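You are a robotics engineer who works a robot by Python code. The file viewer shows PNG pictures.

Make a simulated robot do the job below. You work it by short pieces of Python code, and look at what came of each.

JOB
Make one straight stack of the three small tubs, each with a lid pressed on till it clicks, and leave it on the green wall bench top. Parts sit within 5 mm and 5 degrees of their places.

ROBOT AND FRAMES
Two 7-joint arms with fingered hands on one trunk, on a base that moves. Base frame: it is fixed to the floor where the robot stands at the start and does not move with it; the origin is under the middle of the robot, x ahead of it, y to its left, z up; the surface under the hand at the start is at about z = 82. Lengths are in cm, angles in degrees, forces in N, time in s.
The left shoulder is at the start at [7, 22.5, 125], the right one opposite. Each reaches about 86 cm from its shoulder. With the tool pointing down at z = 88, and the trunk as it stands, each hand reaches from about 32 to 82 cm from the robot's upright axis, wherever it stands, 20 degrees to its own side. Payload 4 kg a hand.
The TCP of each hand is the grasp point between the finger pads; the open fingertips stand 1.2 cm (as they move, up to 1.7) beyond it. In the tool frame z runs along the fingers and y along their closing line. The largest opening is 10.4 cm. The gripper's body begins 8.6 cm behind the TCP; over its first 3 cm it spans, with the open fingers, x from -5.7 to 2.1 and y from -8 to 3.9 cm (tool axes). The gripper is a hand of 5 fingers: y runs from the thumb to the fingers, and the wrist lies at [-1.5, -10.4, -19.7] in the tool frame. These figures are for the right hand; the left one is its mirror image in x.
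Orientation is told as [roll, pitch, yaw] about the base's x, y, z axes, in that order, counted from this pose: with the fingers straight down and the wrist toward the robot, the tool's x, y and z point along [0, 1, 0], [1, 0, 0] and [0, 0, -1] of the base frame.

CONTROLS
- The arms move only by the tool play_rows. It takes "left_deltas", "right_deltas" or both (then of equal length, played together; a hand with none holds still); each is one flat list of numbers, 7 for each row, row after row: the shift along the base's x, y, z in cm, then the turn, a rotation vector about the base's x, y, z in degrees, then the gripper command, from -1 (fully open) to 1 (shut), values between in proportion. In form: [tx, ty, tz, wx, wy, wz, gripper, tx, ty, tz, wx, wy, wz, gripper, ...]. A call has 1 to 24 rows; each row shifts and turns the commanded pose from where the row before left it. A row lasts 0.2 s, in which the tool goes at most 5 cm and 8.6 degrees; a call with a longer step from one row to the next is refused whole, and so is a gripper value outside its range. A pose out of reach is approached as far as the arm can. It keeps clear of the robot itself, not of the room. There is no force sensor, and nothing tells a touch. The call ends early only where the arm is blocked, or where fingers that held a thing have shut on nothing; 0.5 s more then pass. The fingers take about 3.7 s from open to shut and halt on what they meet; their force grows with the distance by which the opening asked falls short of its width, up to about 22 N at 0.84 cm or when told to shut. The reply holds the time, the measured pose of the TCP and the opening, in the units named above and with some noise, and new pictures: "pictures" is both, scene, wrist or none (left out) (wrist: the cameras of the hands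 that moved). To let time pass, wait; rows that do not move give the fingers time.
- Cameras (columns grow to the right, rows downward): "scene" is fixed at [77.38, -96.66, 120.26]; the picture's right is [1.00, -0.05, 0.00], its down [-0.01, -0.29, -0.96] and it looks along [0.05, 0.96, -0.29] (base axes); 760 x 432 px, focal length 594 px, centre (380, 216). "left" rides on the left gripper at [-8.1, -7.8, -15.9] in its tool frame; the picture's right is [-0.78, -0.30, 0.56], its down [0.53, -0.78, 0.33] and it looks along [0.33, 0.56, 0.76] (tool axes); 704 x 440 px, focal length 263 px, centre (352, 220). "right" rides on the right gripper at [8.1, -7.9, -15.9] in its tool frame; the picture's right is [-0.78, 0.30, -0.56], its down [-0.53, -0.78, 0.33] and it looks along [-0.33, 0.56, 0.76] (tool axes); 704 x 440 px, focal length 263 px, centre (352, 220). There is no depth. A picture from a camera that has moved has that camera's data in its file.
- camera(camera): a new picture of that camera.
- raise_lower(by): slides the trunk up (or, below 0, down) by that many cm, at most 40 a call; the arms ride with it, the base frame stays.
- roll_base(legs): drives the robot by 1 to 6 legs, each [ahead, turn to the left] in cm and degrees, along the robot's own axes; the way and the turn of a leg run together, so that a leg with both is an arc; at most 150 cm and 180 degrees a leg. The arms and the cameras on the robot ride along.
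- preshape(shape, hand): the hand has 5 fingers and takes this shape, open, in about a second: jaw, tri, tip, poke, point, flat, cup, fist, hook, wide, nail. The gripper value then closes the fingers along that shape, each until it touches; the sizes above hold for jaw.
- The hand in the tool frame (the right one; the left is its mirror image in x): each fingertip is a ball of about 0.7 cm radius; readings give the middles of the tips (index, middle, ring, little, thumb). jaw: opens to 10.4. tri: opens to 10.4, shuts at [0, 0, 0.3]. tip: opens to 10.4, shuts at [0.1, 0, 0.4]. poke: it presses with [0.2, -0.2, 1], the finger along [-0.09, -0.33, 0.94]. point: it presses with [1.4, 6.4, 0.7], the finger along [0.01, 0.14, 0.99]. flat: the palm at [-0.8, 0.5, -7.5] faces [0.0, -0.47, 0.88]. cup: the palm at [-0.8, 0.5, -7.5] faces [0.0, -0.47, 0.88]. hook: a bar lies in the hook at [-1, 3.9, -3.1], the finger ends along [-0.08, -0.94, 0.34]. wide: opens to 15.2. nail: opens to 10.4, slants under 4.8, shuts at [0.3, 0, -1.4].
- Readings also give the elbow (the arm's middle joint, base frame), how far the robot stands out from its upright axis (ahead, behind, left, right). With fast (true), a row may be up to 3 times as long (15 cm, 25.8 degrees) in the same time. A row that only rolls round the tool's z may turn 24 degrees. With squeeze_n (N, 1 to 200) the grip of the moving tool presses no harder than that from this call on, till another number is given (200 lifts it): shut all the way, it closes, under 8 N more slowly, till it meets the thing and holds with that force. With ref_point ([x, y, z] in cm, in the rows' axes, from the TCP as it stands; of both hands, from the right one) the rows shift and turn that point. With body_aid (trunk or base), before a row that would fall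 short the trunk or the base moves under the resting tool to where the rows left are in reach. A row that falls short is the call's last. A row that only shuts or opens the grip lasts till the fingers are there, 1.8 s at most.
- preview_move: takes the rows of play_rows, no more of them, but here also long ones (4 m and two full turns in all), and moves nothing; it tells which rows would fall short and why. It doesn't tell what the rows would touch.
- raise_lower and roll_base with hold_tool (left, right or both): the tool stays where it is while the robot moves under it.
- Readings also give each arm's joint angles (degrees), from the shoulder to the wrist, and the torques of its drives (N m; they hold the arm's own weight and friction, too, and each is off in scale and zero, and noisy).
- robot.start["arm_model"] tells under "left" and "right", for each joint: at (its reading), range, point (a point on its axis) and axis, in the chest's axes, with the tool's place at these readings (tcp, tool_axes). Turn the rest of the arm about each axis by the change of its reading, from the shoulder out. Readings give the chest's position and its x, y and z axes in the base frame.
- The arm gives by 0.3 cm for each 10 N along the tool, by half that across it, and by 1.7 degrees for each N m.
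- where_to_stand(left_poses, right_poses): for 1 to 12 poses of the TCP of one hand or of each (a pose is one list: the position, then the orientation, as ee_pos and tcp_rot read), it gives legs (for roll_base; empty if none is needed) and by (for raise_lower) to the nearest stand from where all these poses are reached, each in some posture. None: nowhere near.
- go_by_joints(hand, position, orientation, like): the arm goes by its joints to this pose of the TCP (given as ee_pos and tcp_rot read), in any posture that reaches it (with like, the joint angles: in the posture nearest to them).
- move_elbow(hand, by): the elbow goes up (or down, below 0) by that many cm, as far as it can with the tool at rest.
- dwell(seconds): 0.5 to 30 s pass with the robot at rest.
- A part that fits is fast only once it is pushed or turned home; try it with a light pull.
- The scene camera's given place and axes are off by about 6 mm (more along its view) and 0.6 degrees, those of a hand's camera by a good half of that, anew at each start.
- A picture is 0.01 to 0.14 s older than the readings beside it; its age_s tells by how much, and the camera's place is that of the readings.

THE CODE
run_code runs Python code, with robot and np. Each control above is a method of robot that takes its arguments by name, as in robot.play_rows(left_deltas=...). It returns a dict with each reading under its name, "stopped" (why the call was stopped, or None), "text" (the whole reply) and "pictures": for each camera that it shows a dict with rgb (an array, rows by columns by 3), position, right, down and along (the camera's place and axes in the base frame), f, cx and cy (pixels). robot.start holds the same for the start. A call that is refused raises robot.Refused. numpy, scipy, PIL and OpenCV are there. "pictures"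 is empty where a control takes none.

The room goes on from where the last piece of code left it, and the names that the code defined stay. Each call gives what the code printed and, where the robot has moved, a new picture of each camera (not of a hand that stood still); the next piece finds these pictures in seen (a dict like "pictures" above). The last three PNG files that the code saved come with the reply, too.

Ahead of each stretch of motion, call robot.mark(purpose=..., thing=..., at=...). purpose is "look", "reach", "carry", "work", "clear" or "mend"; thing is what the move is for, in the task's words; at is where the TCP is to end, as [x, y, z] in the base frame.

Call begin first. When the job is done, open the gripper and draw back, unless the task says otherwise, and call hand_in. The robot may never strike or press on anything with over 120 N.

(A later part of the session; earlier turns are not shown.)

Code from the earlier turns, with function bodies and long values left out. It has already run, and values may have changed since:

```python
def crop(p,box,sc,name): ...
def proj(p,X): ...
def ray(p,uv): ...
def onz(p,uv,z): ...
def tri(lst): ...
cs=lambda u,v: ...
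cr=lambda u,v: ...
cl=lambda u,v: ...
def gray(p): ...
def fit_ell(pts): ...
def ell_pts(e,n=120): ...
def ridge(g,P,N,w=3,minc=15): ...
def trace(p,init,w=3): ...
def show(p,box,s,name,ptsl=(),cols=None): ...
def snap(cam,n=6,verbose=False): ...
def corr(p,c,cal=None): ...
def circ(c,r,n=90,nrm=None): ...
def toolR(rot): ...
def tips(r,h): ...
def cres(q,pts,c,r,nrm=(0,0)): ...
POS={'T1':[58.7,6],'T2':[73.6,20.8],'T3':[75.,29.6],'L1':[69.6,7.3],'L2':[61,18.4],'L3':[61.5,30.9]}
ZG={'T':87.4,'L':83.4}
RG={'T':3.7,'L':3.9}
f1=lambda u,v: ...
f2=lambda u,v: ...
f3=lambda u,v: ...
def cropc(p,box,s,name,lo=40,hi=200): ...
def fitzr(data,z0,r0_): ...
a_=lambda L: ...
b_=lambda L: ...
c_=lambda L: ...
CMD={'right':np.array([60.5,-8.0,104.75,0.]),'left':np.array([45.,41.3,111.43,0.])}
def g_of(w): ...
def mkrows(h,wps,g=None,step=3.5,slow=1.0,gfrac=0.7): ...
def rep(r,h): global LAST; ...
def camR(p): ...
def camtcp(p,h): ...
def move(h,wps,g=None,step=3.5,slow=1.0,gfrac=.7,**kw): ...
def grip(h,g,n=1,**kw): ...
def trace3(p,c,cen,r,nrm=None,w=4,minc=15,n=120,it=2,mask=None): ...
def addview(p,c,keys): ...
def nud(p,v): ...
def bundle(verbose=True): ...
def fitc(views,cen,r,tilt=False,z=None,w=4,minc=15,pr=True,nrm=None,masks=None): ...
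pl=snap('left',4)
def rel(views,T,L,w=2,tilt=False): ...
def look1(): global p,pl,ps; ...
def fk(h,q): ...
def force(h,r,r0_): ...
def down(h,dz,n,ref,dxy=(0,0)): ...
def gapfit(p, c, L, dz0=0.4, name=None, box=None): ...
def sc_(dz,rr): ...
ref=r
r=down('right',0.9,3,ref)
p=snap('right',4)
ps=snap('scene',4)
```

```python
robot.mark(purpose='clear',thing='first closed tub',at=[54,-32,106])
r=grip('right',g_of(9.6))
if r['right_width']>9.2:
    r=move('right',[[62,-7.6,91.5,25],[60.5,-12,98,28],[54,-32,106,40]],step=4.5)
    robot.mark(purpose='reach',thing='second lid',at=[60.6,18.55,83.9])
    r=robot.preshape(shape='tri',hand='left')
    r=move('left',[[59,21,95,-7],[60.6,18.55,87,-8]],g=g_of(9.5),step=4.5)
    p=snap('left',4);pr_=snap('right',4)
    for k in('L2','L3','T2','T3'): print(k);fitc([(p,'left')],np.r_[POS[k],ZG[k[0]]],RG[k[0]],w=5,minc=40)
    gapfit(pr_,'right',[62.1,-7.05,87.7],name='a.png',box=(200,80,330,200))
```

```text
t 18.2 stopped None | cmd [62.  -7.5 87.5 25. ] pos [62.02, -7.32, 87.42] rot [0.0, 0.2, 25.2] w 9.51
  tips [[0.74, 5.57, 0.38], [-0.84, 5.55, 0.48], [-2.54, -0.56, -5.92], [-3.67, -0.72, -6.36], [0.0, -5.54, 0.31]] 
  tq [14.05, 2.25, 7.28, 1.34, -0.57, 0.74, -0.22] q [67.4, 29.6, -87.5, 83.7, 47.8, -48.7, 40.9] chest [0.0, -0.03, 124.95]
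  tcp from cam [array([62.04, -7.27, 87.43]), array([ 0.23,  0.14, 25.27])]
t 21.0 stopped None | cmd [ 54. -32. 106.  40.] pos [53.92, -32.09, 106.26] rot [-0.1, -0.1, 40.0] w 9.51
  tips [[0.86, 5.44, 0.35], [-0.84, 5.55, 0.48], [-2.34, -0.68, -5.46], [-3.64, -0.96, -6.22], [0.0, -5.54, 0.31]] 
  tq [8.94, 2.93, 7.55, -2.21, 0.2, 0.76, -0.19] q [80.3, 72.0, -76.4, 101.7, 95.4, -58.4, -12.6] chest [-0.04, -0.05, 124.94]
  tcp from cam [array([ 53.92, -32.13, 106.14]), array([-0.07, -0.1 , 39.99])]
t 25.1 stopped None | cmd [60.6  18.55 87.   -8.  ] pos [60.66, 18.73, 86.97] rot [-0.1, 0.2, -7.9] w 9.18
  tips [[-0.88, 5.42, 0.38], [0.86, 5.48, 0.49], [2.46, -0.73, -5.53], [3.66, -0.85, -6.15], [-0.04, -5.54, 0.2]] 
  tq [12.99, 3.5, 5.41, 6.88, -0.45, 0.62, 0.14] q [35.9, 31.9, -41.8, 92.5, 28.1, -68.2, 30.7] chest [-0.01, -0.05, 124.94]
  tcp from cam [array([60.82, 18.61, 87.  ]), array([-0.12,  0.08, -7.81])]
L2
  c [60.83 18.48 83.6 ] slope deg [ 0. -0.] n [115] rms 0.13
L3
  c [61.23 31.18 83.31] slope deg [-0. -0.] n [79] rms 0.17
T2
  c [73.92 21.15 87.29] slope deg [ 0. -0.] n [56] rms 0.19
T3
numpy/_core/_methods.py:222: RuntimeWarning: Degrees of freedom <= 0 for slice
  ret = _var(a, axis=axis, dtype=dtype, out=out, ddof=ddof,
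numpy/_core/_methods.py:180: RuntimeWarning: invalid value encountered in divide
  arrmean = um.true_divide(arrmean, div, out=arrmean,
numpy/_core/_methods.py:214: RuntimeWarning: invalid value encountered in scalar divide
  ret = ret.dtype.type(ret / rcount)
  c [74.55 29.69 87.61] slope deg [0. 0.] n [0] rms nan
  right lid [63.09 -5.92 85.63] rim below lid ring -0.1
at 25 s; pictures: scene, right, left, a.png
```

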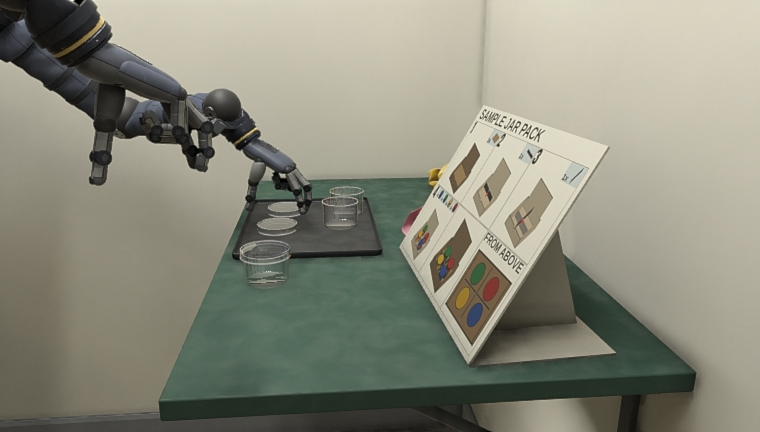

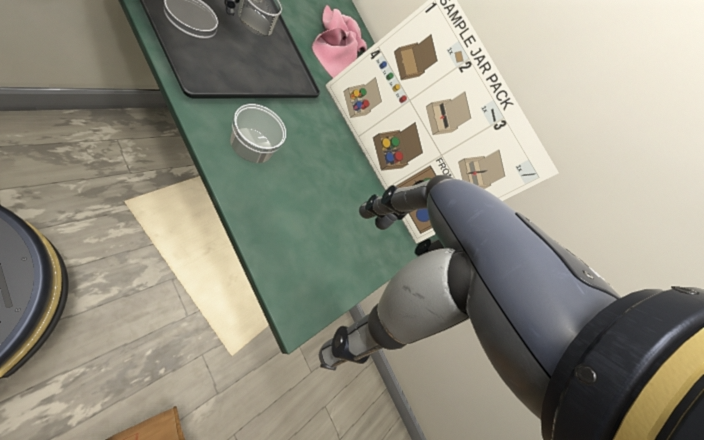

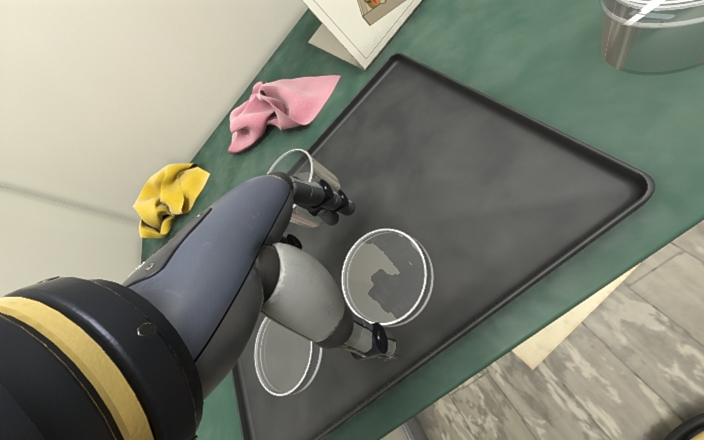

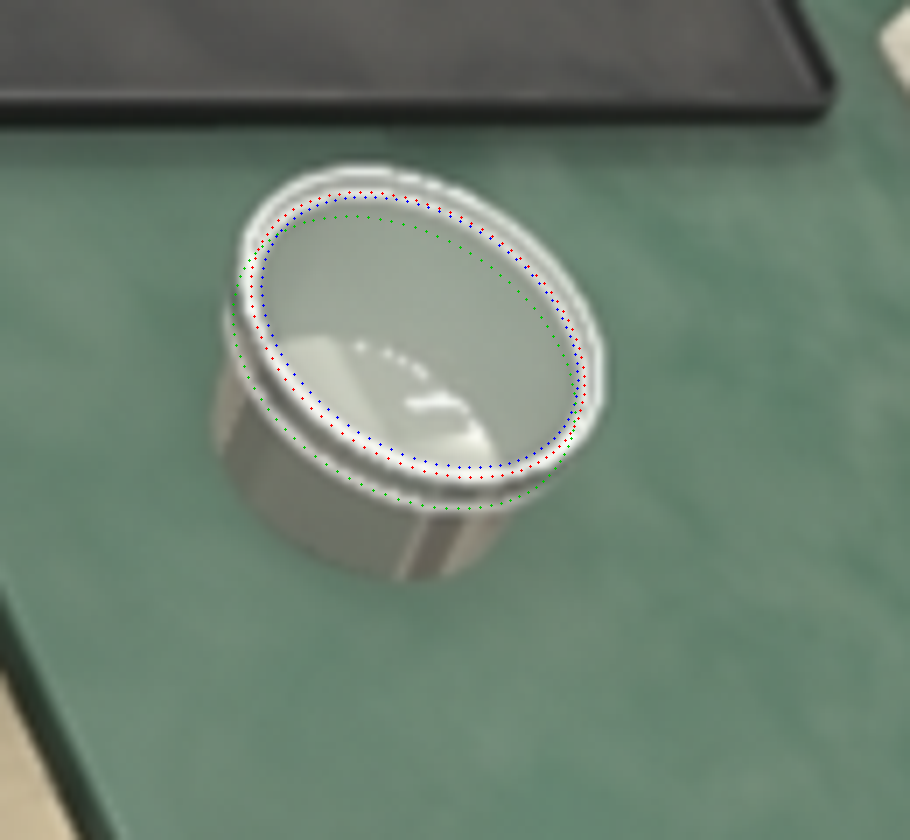

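```python
import warnings;warnings.filterwarnings('ignore')
r=move('left',[[60.58,18.45,83.88,-8]],step=2,slow=.6)
r=grip('left',1,squeeze_n=15)
ps=snap('scene',4);p=snap('left',4)
crop(ps,(220,170,340,260),9,'b.png');crop(p,(280,170,440,400),5,'a.png')
fitc([(p,'left')],[60.8,18.5,83.65],RG['L'],minc=30);fitc([(p,'left')],[60.8,18.5,83.65],RG['L'],True,minc=30)
```

```text
t 26.2 stopped None | cmd [60.58 18.45 83.88 -8.  ] pos [60.6, 18.52, 83.9] rot [0.0, 0.2, -7.9] w 9.18
  tips [[-0.88, 5.42, 0.38], [0.86, 5.48, 0.49], [2.46, -0.73, -5.53], [3.66, -0.85, -6.15], [-0.04, -5.54, 0.2]] 
  tq [12.86, 3.6, 5.27, 7.13, -0.43, 0.54, 0.11] q [33.8, 30.7, -42.6, 89.2, 26.0, -64.0, 30.7] chest [-0.01, -0.05, 124.94]
  tcp from cam [array([60.66, 18.48, 83.87]), array([-0.03,  0.18, -7.77])]
t 27.9 stopped None | cmd [60.58 18.45 83.88 -8.  ] pos [60.61, 18.52, 83.9] rot [0.0, 0.2, -7.8] w 7.48
  tips [[-0.87, 4.36, 0.39], [0.98, 4.5, 0.42], [2.47, -0.7, -6.04], [3.67, -0.79, -6.74], [0.02, -4.48, 0.28]] 
  tq [12.99, 2.9, 5.17, 6.66, -0.34, 0.66, 0.11] q [33.8, 30.7, -42.6, 89.2, 25.9, -64.0, 30.7] chest [-0.01, -0.05, 124.94]
  tcp from cam [array([60.67, 18.49, 83.87]), array([-0.03,  0.17, -7.75])]
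  c [60.83 18.53 83.58] slope deg [-0. -0.] n [78] rms 0.23
  c [60.77 18.5  83.69] slope deg [-0.5 -0.7] n [77] rms 0.19
at 28 s; pictures: scene, left, b.png, a.png
```

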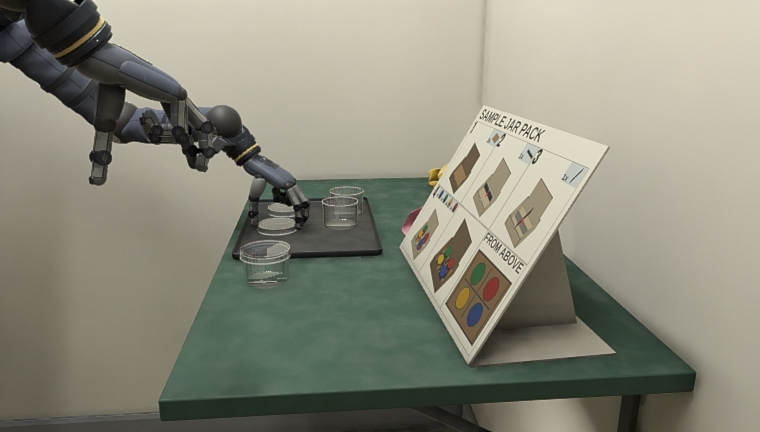

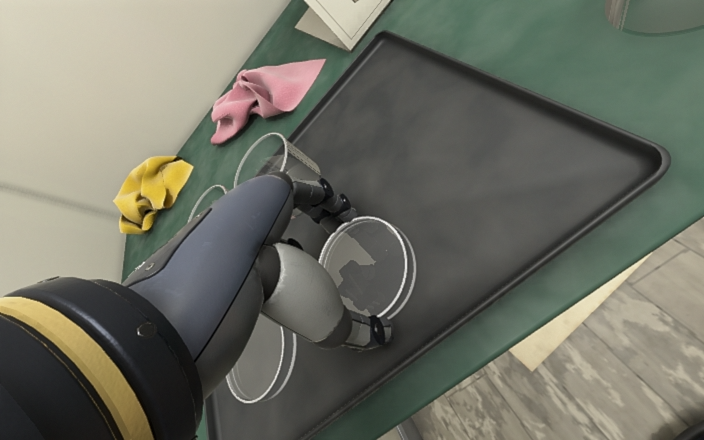

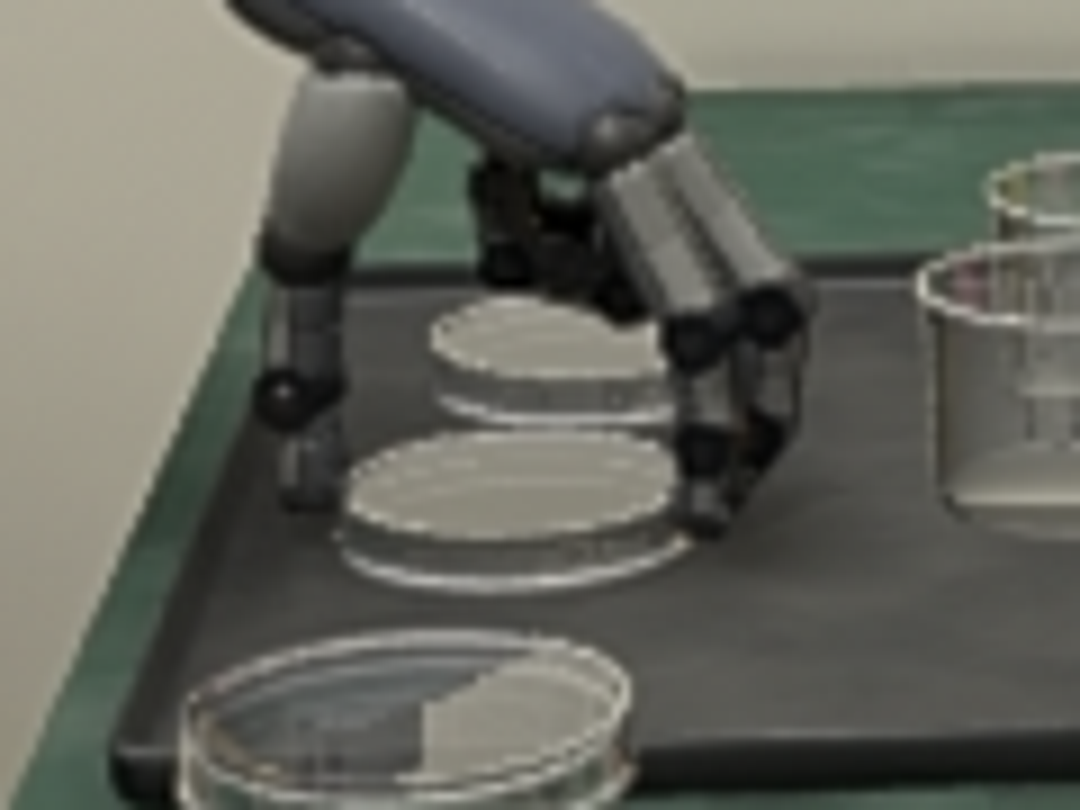

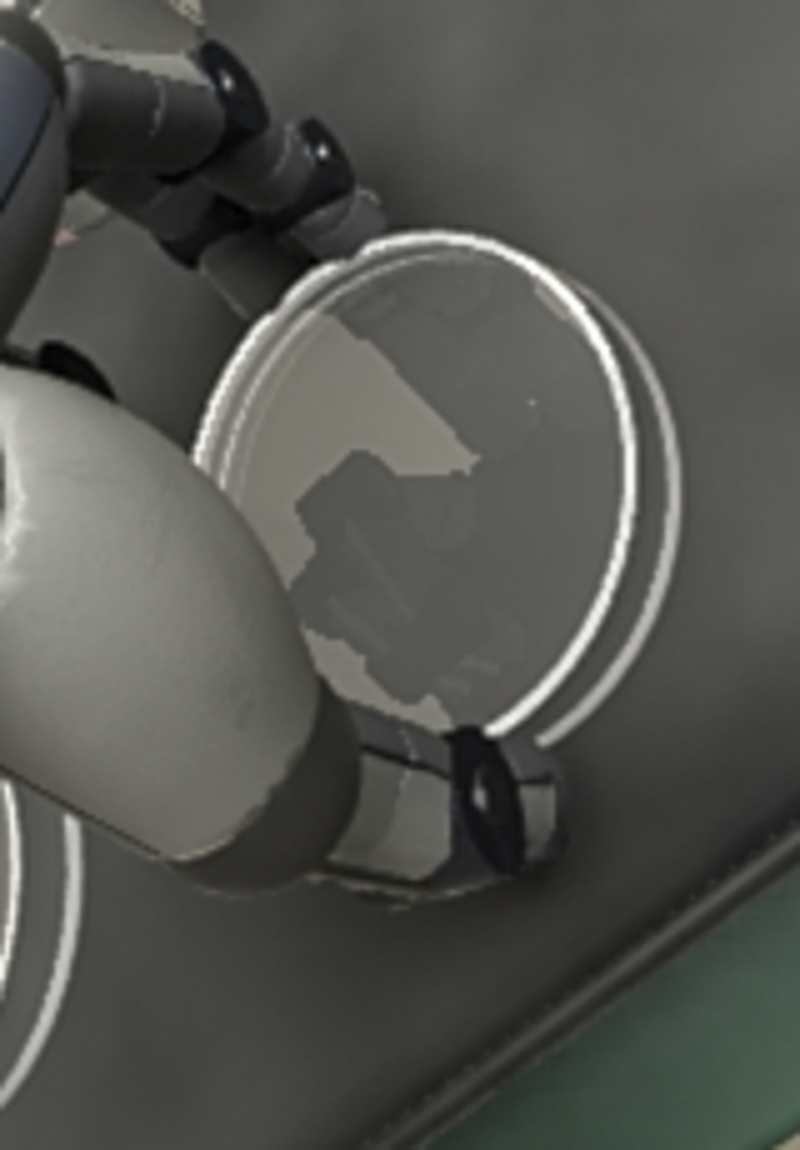

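```python
robot.mark(purpose='carry',thing='second lid',at=[73.35,21.05,88.1])
r=move('left',[[60.7,18.48,87.5,-8],[62.8,18.9,90.6,-8],[69.5,20.3,91.2,-8],[73.35,21.05,89.9,-8]],step=3,slow=.7)
ref=r
p=snap('left',4);ps=snap('scene',4)
o=rel([(p,'left')],[73.6,21.1,87.5],[73.6,21.1,89.65],w=4)
show(p,(290,190,450,370),6,'a.png',o[0]);crop(ps,(295,160,385,245),11,'b.png')
```

```text
t 30.1 stopped None | cmd [73.35 21.05 89.9  -8.  ] pos [73.15, 21.1, 89.96] rot [0.0, 0.2, -7.8] w 7.5
  tips [[-0.87, 4.36, 0.39], [0.98, 4.5, 0.42], [2.56, -0.47, -6.6], [3.7, -0.52, -7.09], [0.02, -4.48, 0.28]] 
  tq [17.5, 2.08, 3.9, 7.11, -0.21, 0.79, 0.1] q [54.2, 20.3, -40.3, 56.8, 35.7, -60.1, 12.4] chest [0.01, -0.05, 124.94]
  tcp from cam [array([73.33, 21.1 , 89.99]), array([-0.03,  0.22, -7.9 ])]
left tub [73.59 21.09 87.57] 90 lid [73.51 21.14 89.66] 78 d [-0.08  0.05  2.09] [-0. -0.]
at 30 s; pictures: scene, left, a.png, b.png
```

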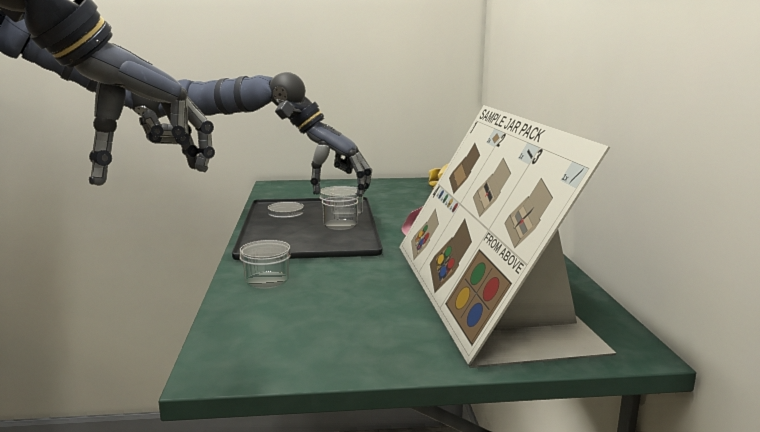

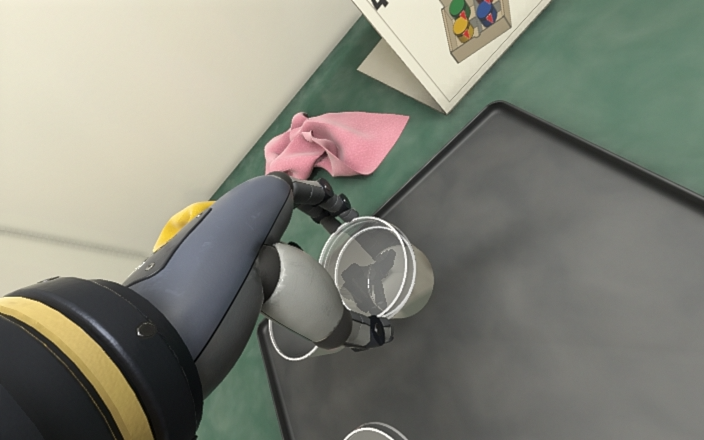

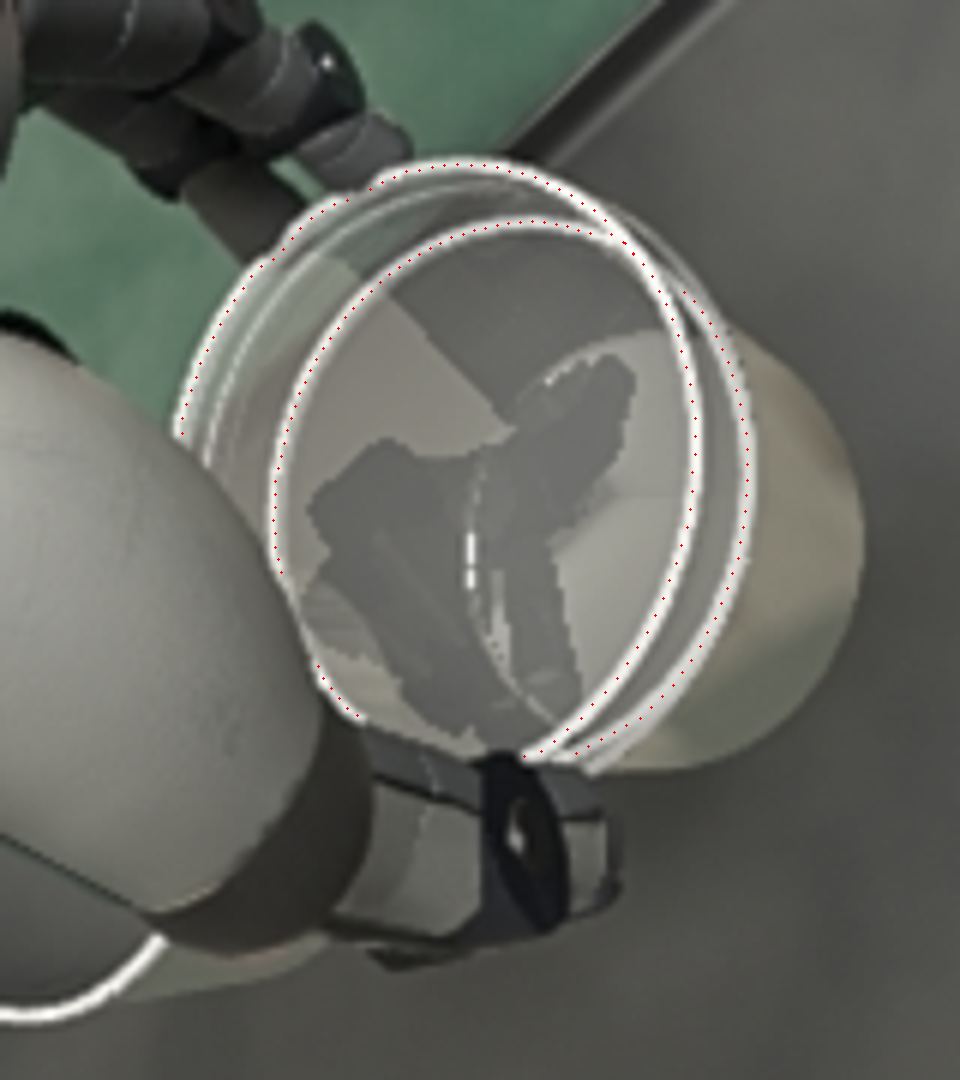

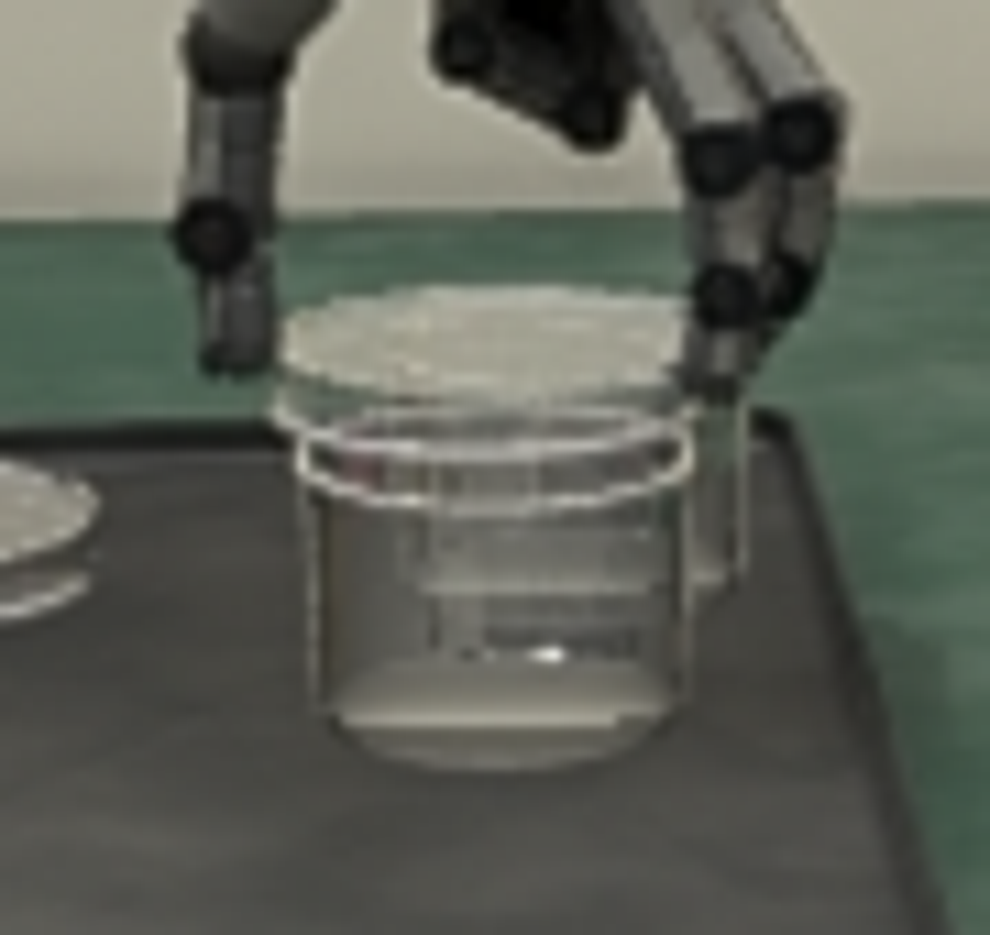

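```python
def lookL(name='a.png'):
    global p,ps
    p=snap('left',4);ps=snap('scene',4)
    c=camtcp(p,'left')[0]+[.17,.04,-.3]
    return gapfit(p,'left',c,name=name,box=(300,200,445,350))
r=down('left',1.8,4,ref,(.06,-.03));lookL('a.png')
robot.mark(purpose='work',thing='second lid: press on till it clicks',at=[73.4,21.0,88.0])
r=robot.play_rows(left_deltas=[0,0,-.3,0,0,0,1]*4,pictures='wrist',squeeze_n=200);CMD['left'][2]-=1.2;rep(r,'left');print(force('left',r,ref))
lookL('c.png');crop(ps,(295,160,385,245),11,'b.png')
```

```text
t 31.2 stopped None | cmd [73.41 21.02 88.1  -8.  ] pos [73.29, 21.05, 88.03] rot [0.0, 0.1, -7.8] w 7.46
  tips [[-0.87, 4.36, 0.39], [0.9, 4.42, 0.36], [2.56, -0.47, -6.6], [3.7, -0.52, -7.09], [-0.01, -4.64, 0.31]] 
  tq [17.67, 1.28, 3.59, 6.1, -0.09, 0.6, 0.05] q [53.4, 19.3, -40.5, 54.5, 35.1, -57.6, 11.9] chest [-0.03, -0.06, 124.94]
  tcp from cam [array([73.32, 20.99, 88.11]), array([-0.14,  0.15, -7.84])]
  F [ 2.8 -0.7 -2.1]
  left lid [73.42 21.   87.91] rim below lid ring 0.48
t 32.3 stopped None | cmd [73.41 21.02 86.9  -8.  ] pos [73.27, 20.9, 87.86] rot [-0.2, -0.3, -7.8] w 7.37
  tips [[-0.87, 4.36, 0.39], [0.8, 4.43, 0.35], [2.56, -0.47, -6.6], [3.7, -0.52, -7.09], [0.07, -4.52, 0.27]] 
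  tq [8.93, 0.42, 0.27, 1.77, 0.02, -0.35, -0.06] q [53.5, 18.8, -40.4, 53.0, 35.1, -56.4, 11.4] chest [-0.34, -0.16, 124.98]
  tcp from cam [array([73.4 , 20.91, 87.88]), array([-0.21, -0.37, -7.67])]
[  6.65387814  -2.01558381 -17.58720023]
  left lid [73.48 20.94 87.81] rim below lid ring 0.41
at 32 s; pictures: scene, right, left, a.png, c.png, b.png
```

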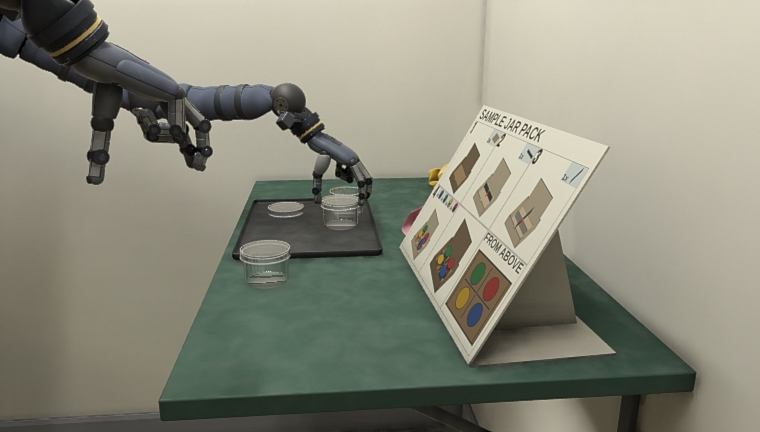

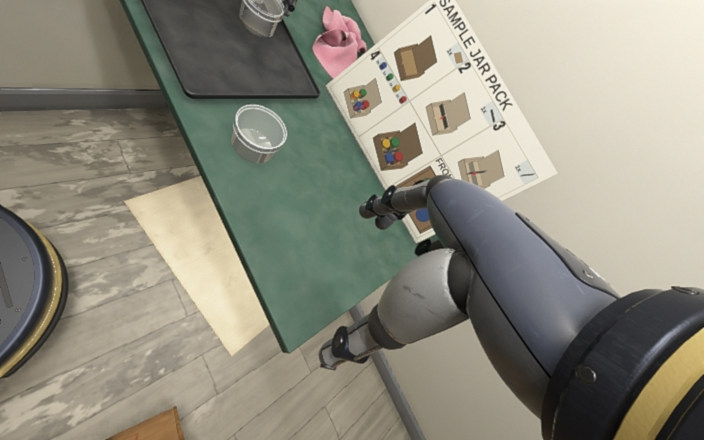

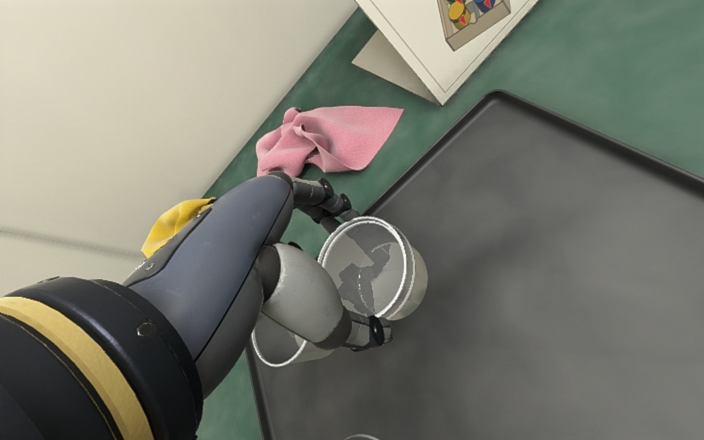

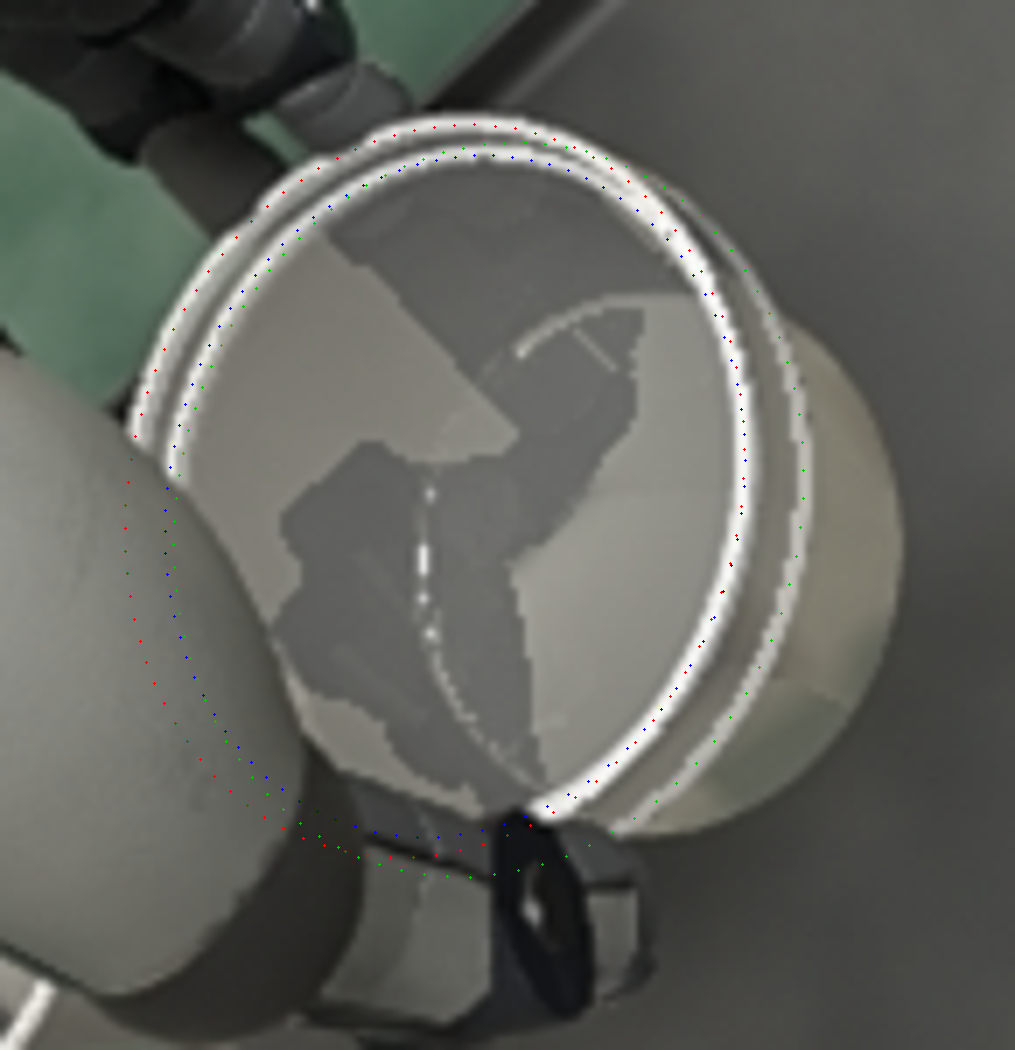

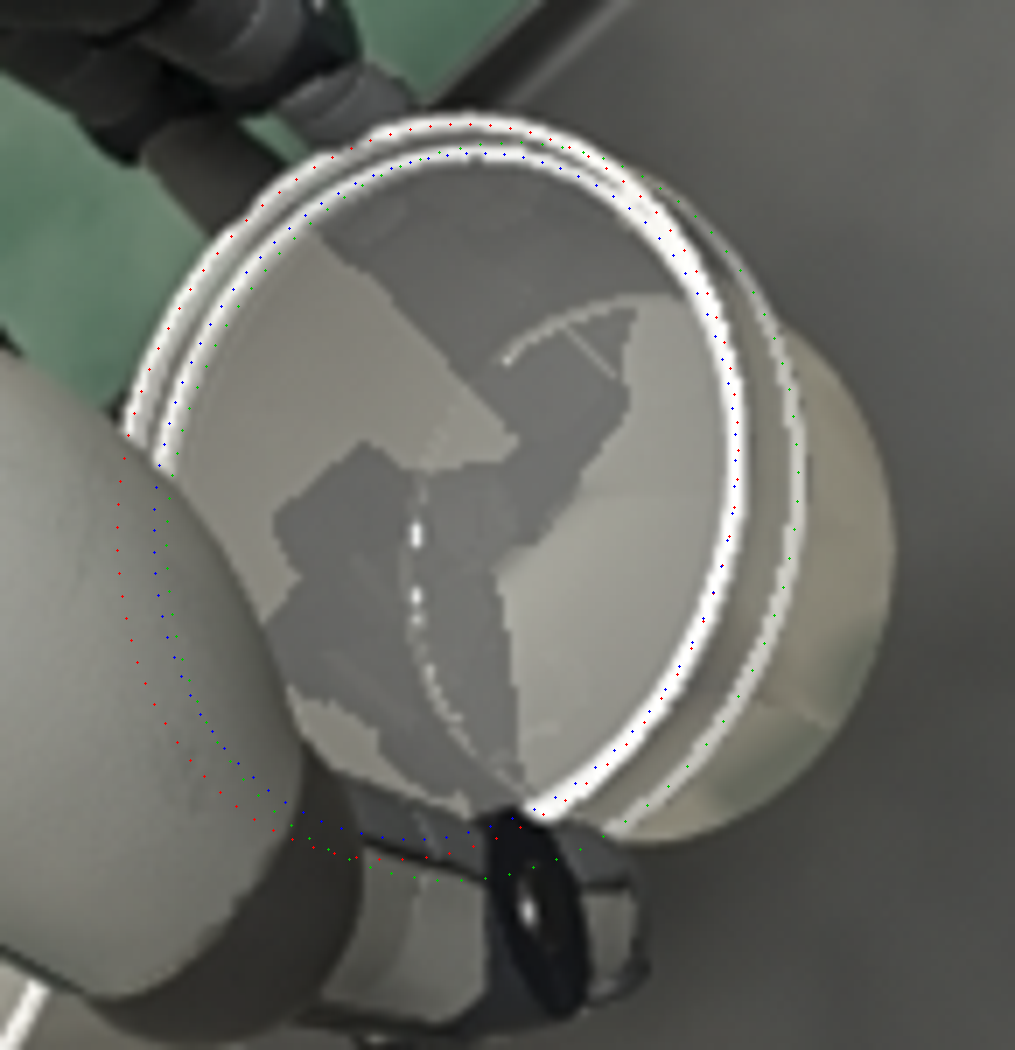

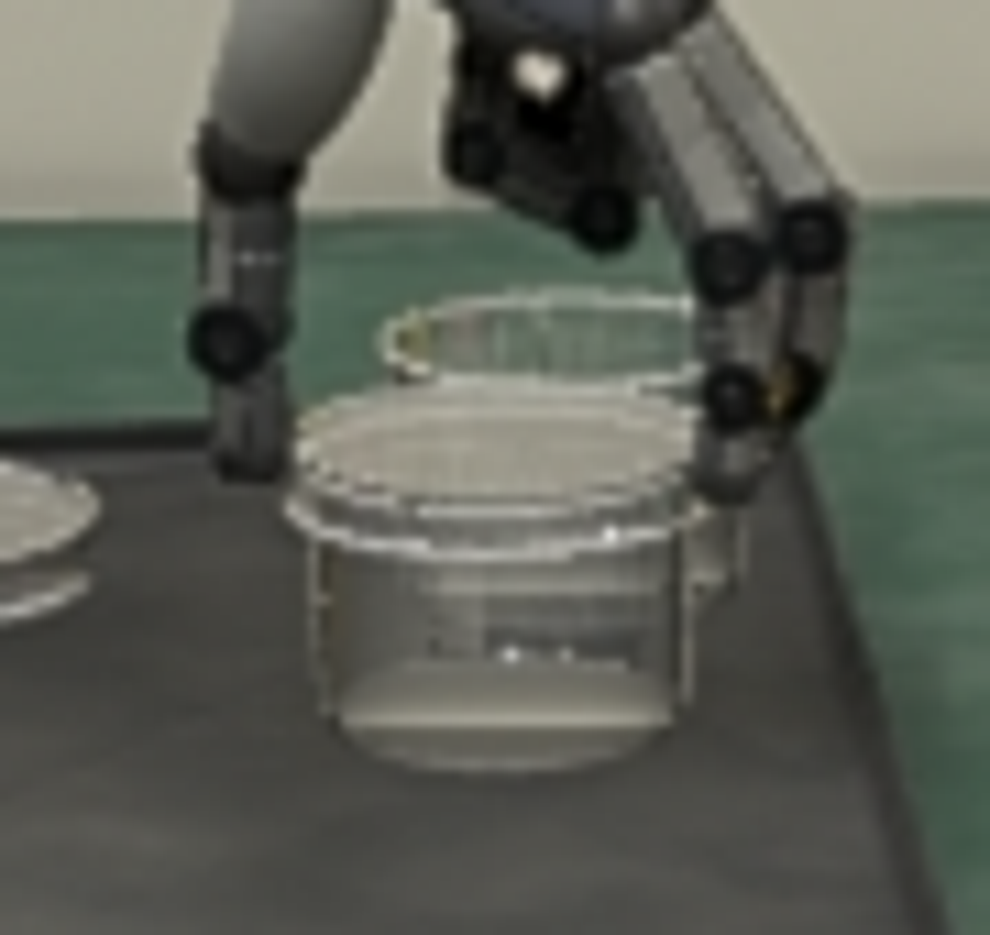

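```python
r=down('left',1.4,4,ref);lookL('c.png');crop(ps,(295,160,385,245),11,'b.png')
```

```text
t 33.4 stopped None | cmd [73.41 21.02 85.5  -8.  ] pos [73.5, 20.79, 87.81] rot [-0.1, -0.9, -7.7] w 7.24
  tips [[-0.87, 4.3, 0.4], [0.93, 4.31, 0.28], [2.56, -0.47, -6.6], [3.7, -0.52, -7.09], [0.15, -4.74, 0.31]] 
  tq [-0.35, 0.09, -3.13, -1.38, 0.0, -1.35, -0.1] q [53.5, 18.3, -40.3, 51.8, 34.9, -55.0, 11.0] chest [-0.52, -0.21, 124.94]
  tcp from cam [array([73.6 , 20.89, 87.8 ]), array([-0.11, -1.02, -7.7 ])]
  F [  6.3  -3.  -30.8]
  left lid [73.58 20.97 87.97] rim below lid ring 0.42
at 33 s; pictures: scene, c.png, b.png
```

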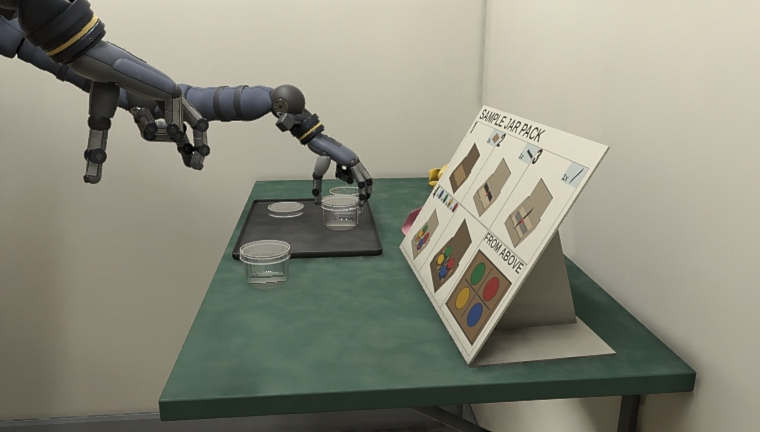

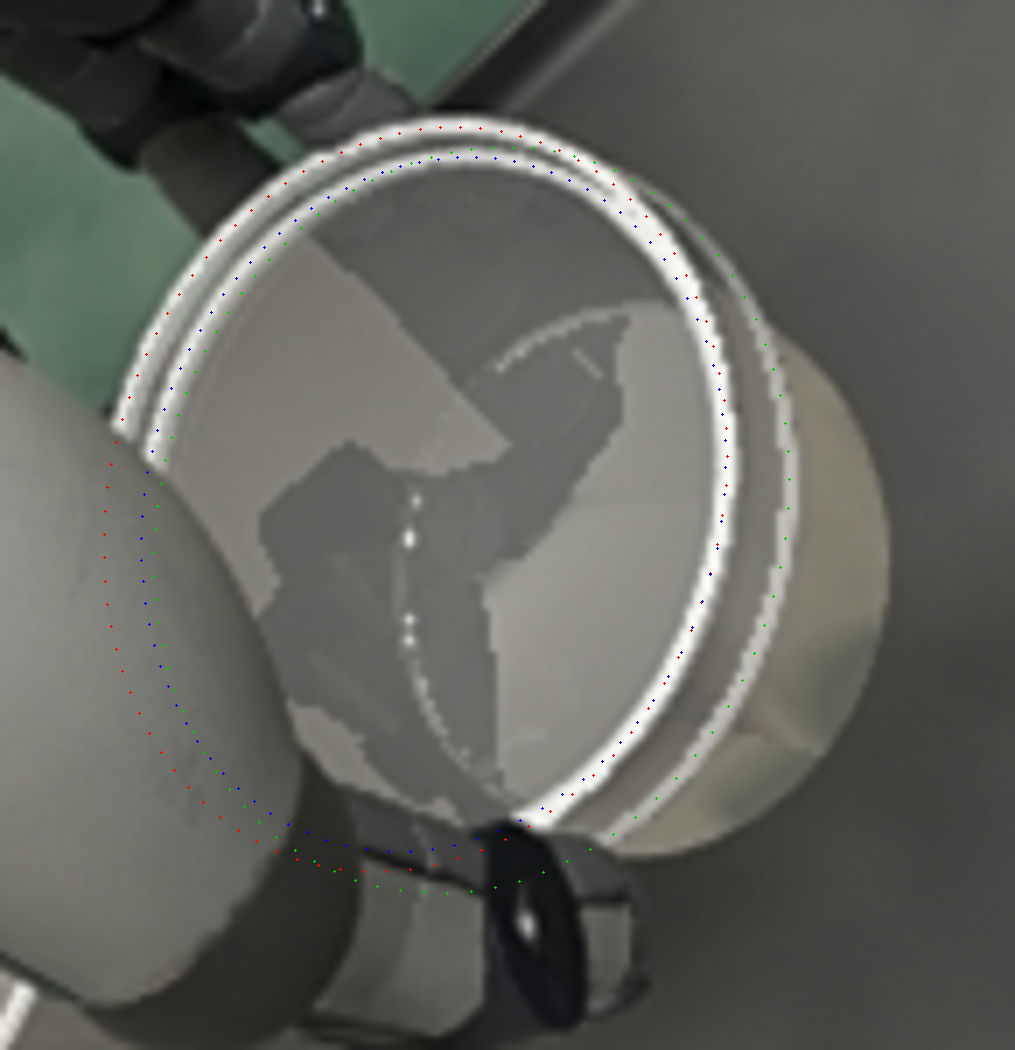

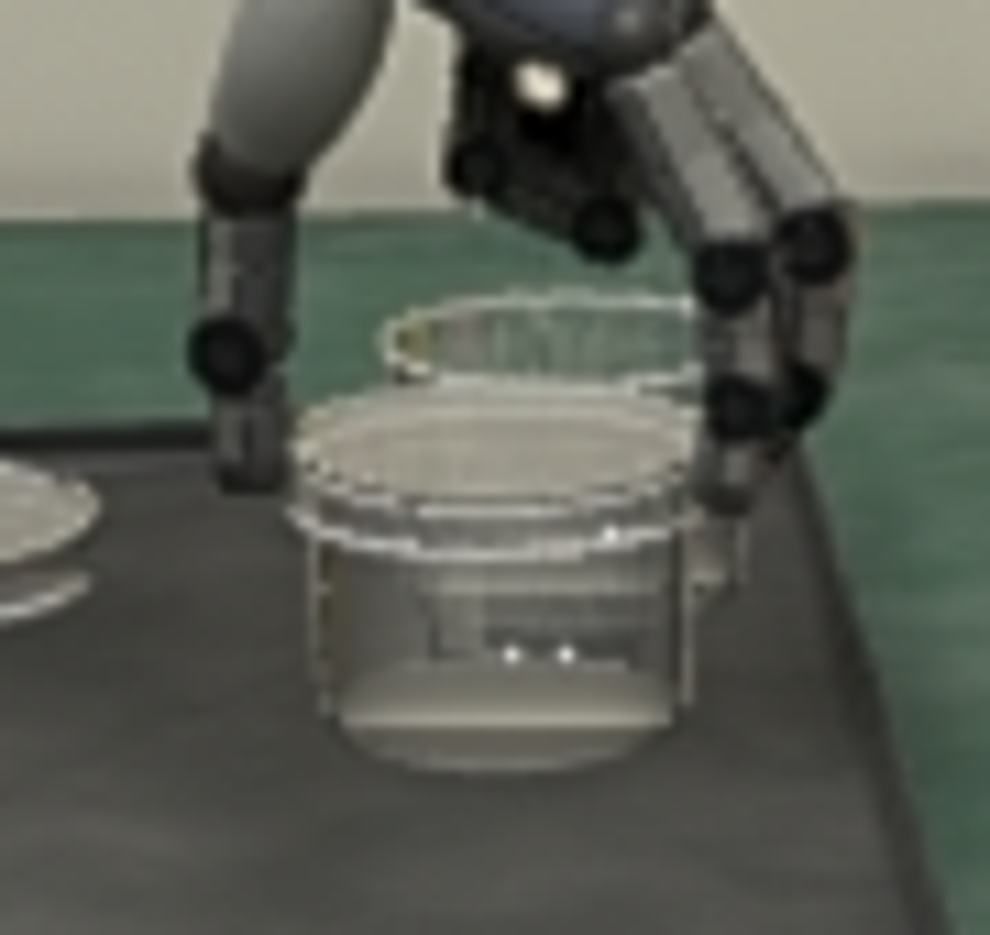

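```python
robot.mark(purpose='work',thing='second lid: check with a light pull',at=[73.4,21.0,88.8])
r=down('left',-3.3,4,ref);L,dz=lookL('c.png')
if L[2]>88.3 and .3<dz<.55:
    robot.mark(purpose='carry',thing='second closed tub onto the first',at=[62,-7.1,93.2])
    r=move('left',[[73.3,20.7,91,-8],[71,15,95,-11],[64,-2.5,95.6,-22],[62,-7.1,94.2,-25]],step=4,slow=.8)
    ref=r
    p=snap('left',4);ps=snap('scene',4);pr_=snap('right',4)
    crop(p,(300,200,470,370),6,'a.png');crop(ps,(215,180,325,300),9,'b.png');crop(pr_,(210,50,330,180),8,'c.png')
```

```text
t 34.8 stopped None | cmd [73.41 21.02 88.8  -8.  ] pos [73.33, 21.05, 88.74] rot [0.0, 0.2, -7.8] w 7.36
  tips [[-0.99, 4.24, 0.4], [0.88, 4.4, 0.36], [2.56, -0.47, -6.6], [3.7, -0.52, -7.09], [0.09, -4.63, 0.3]] 
  tq [17.75, 0.92, 4.02, 6.79, -0.13, 0.82, 0.02] q [54.2, 20.0, -41.9, 55.0, 36.2, -57.9, 12.7] chest [-0.0, -0.01, 124.87]
  tcp from cam [array([73.46, 21.07, 88.63]), array([-0.  ,  0.16, -7.75])]
  F [ 2.4 -1.2 -1.3]
  left lid [73.58 21.18 88.52] rim below lid ring 0.46
t 37.9 stopped None | cmd [ 62.   -7.1  94.2 -25. ] pos [61.95, -6.96, 94.28] rot [0.2, 0.0, -24.8] w 7.36
  tips [[-0.99, 4.24, 0.4], [0.88, 4.4, 0.36], [2.56, -0.47, -6.6], [3.7, -0.52, -7.09], [0.09, -4.63, 0.3]] 
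  tq [16.61, -3.09, 4.36, 6.79, -0.34, 0.65, 0.14] q [53.1, 2.1, -53.3, 76.0, 25.6, -74.9, 28.4] chest [-0.03, -0.03, 124.83]
  tcp from cam [array([62.01, -6.94, 94.22]), array([ 2.800e-01, -2.000e-02, -2.476e+01])]
at 38 s; pictures: scene, right, left, a.png, b.png, c.png
```

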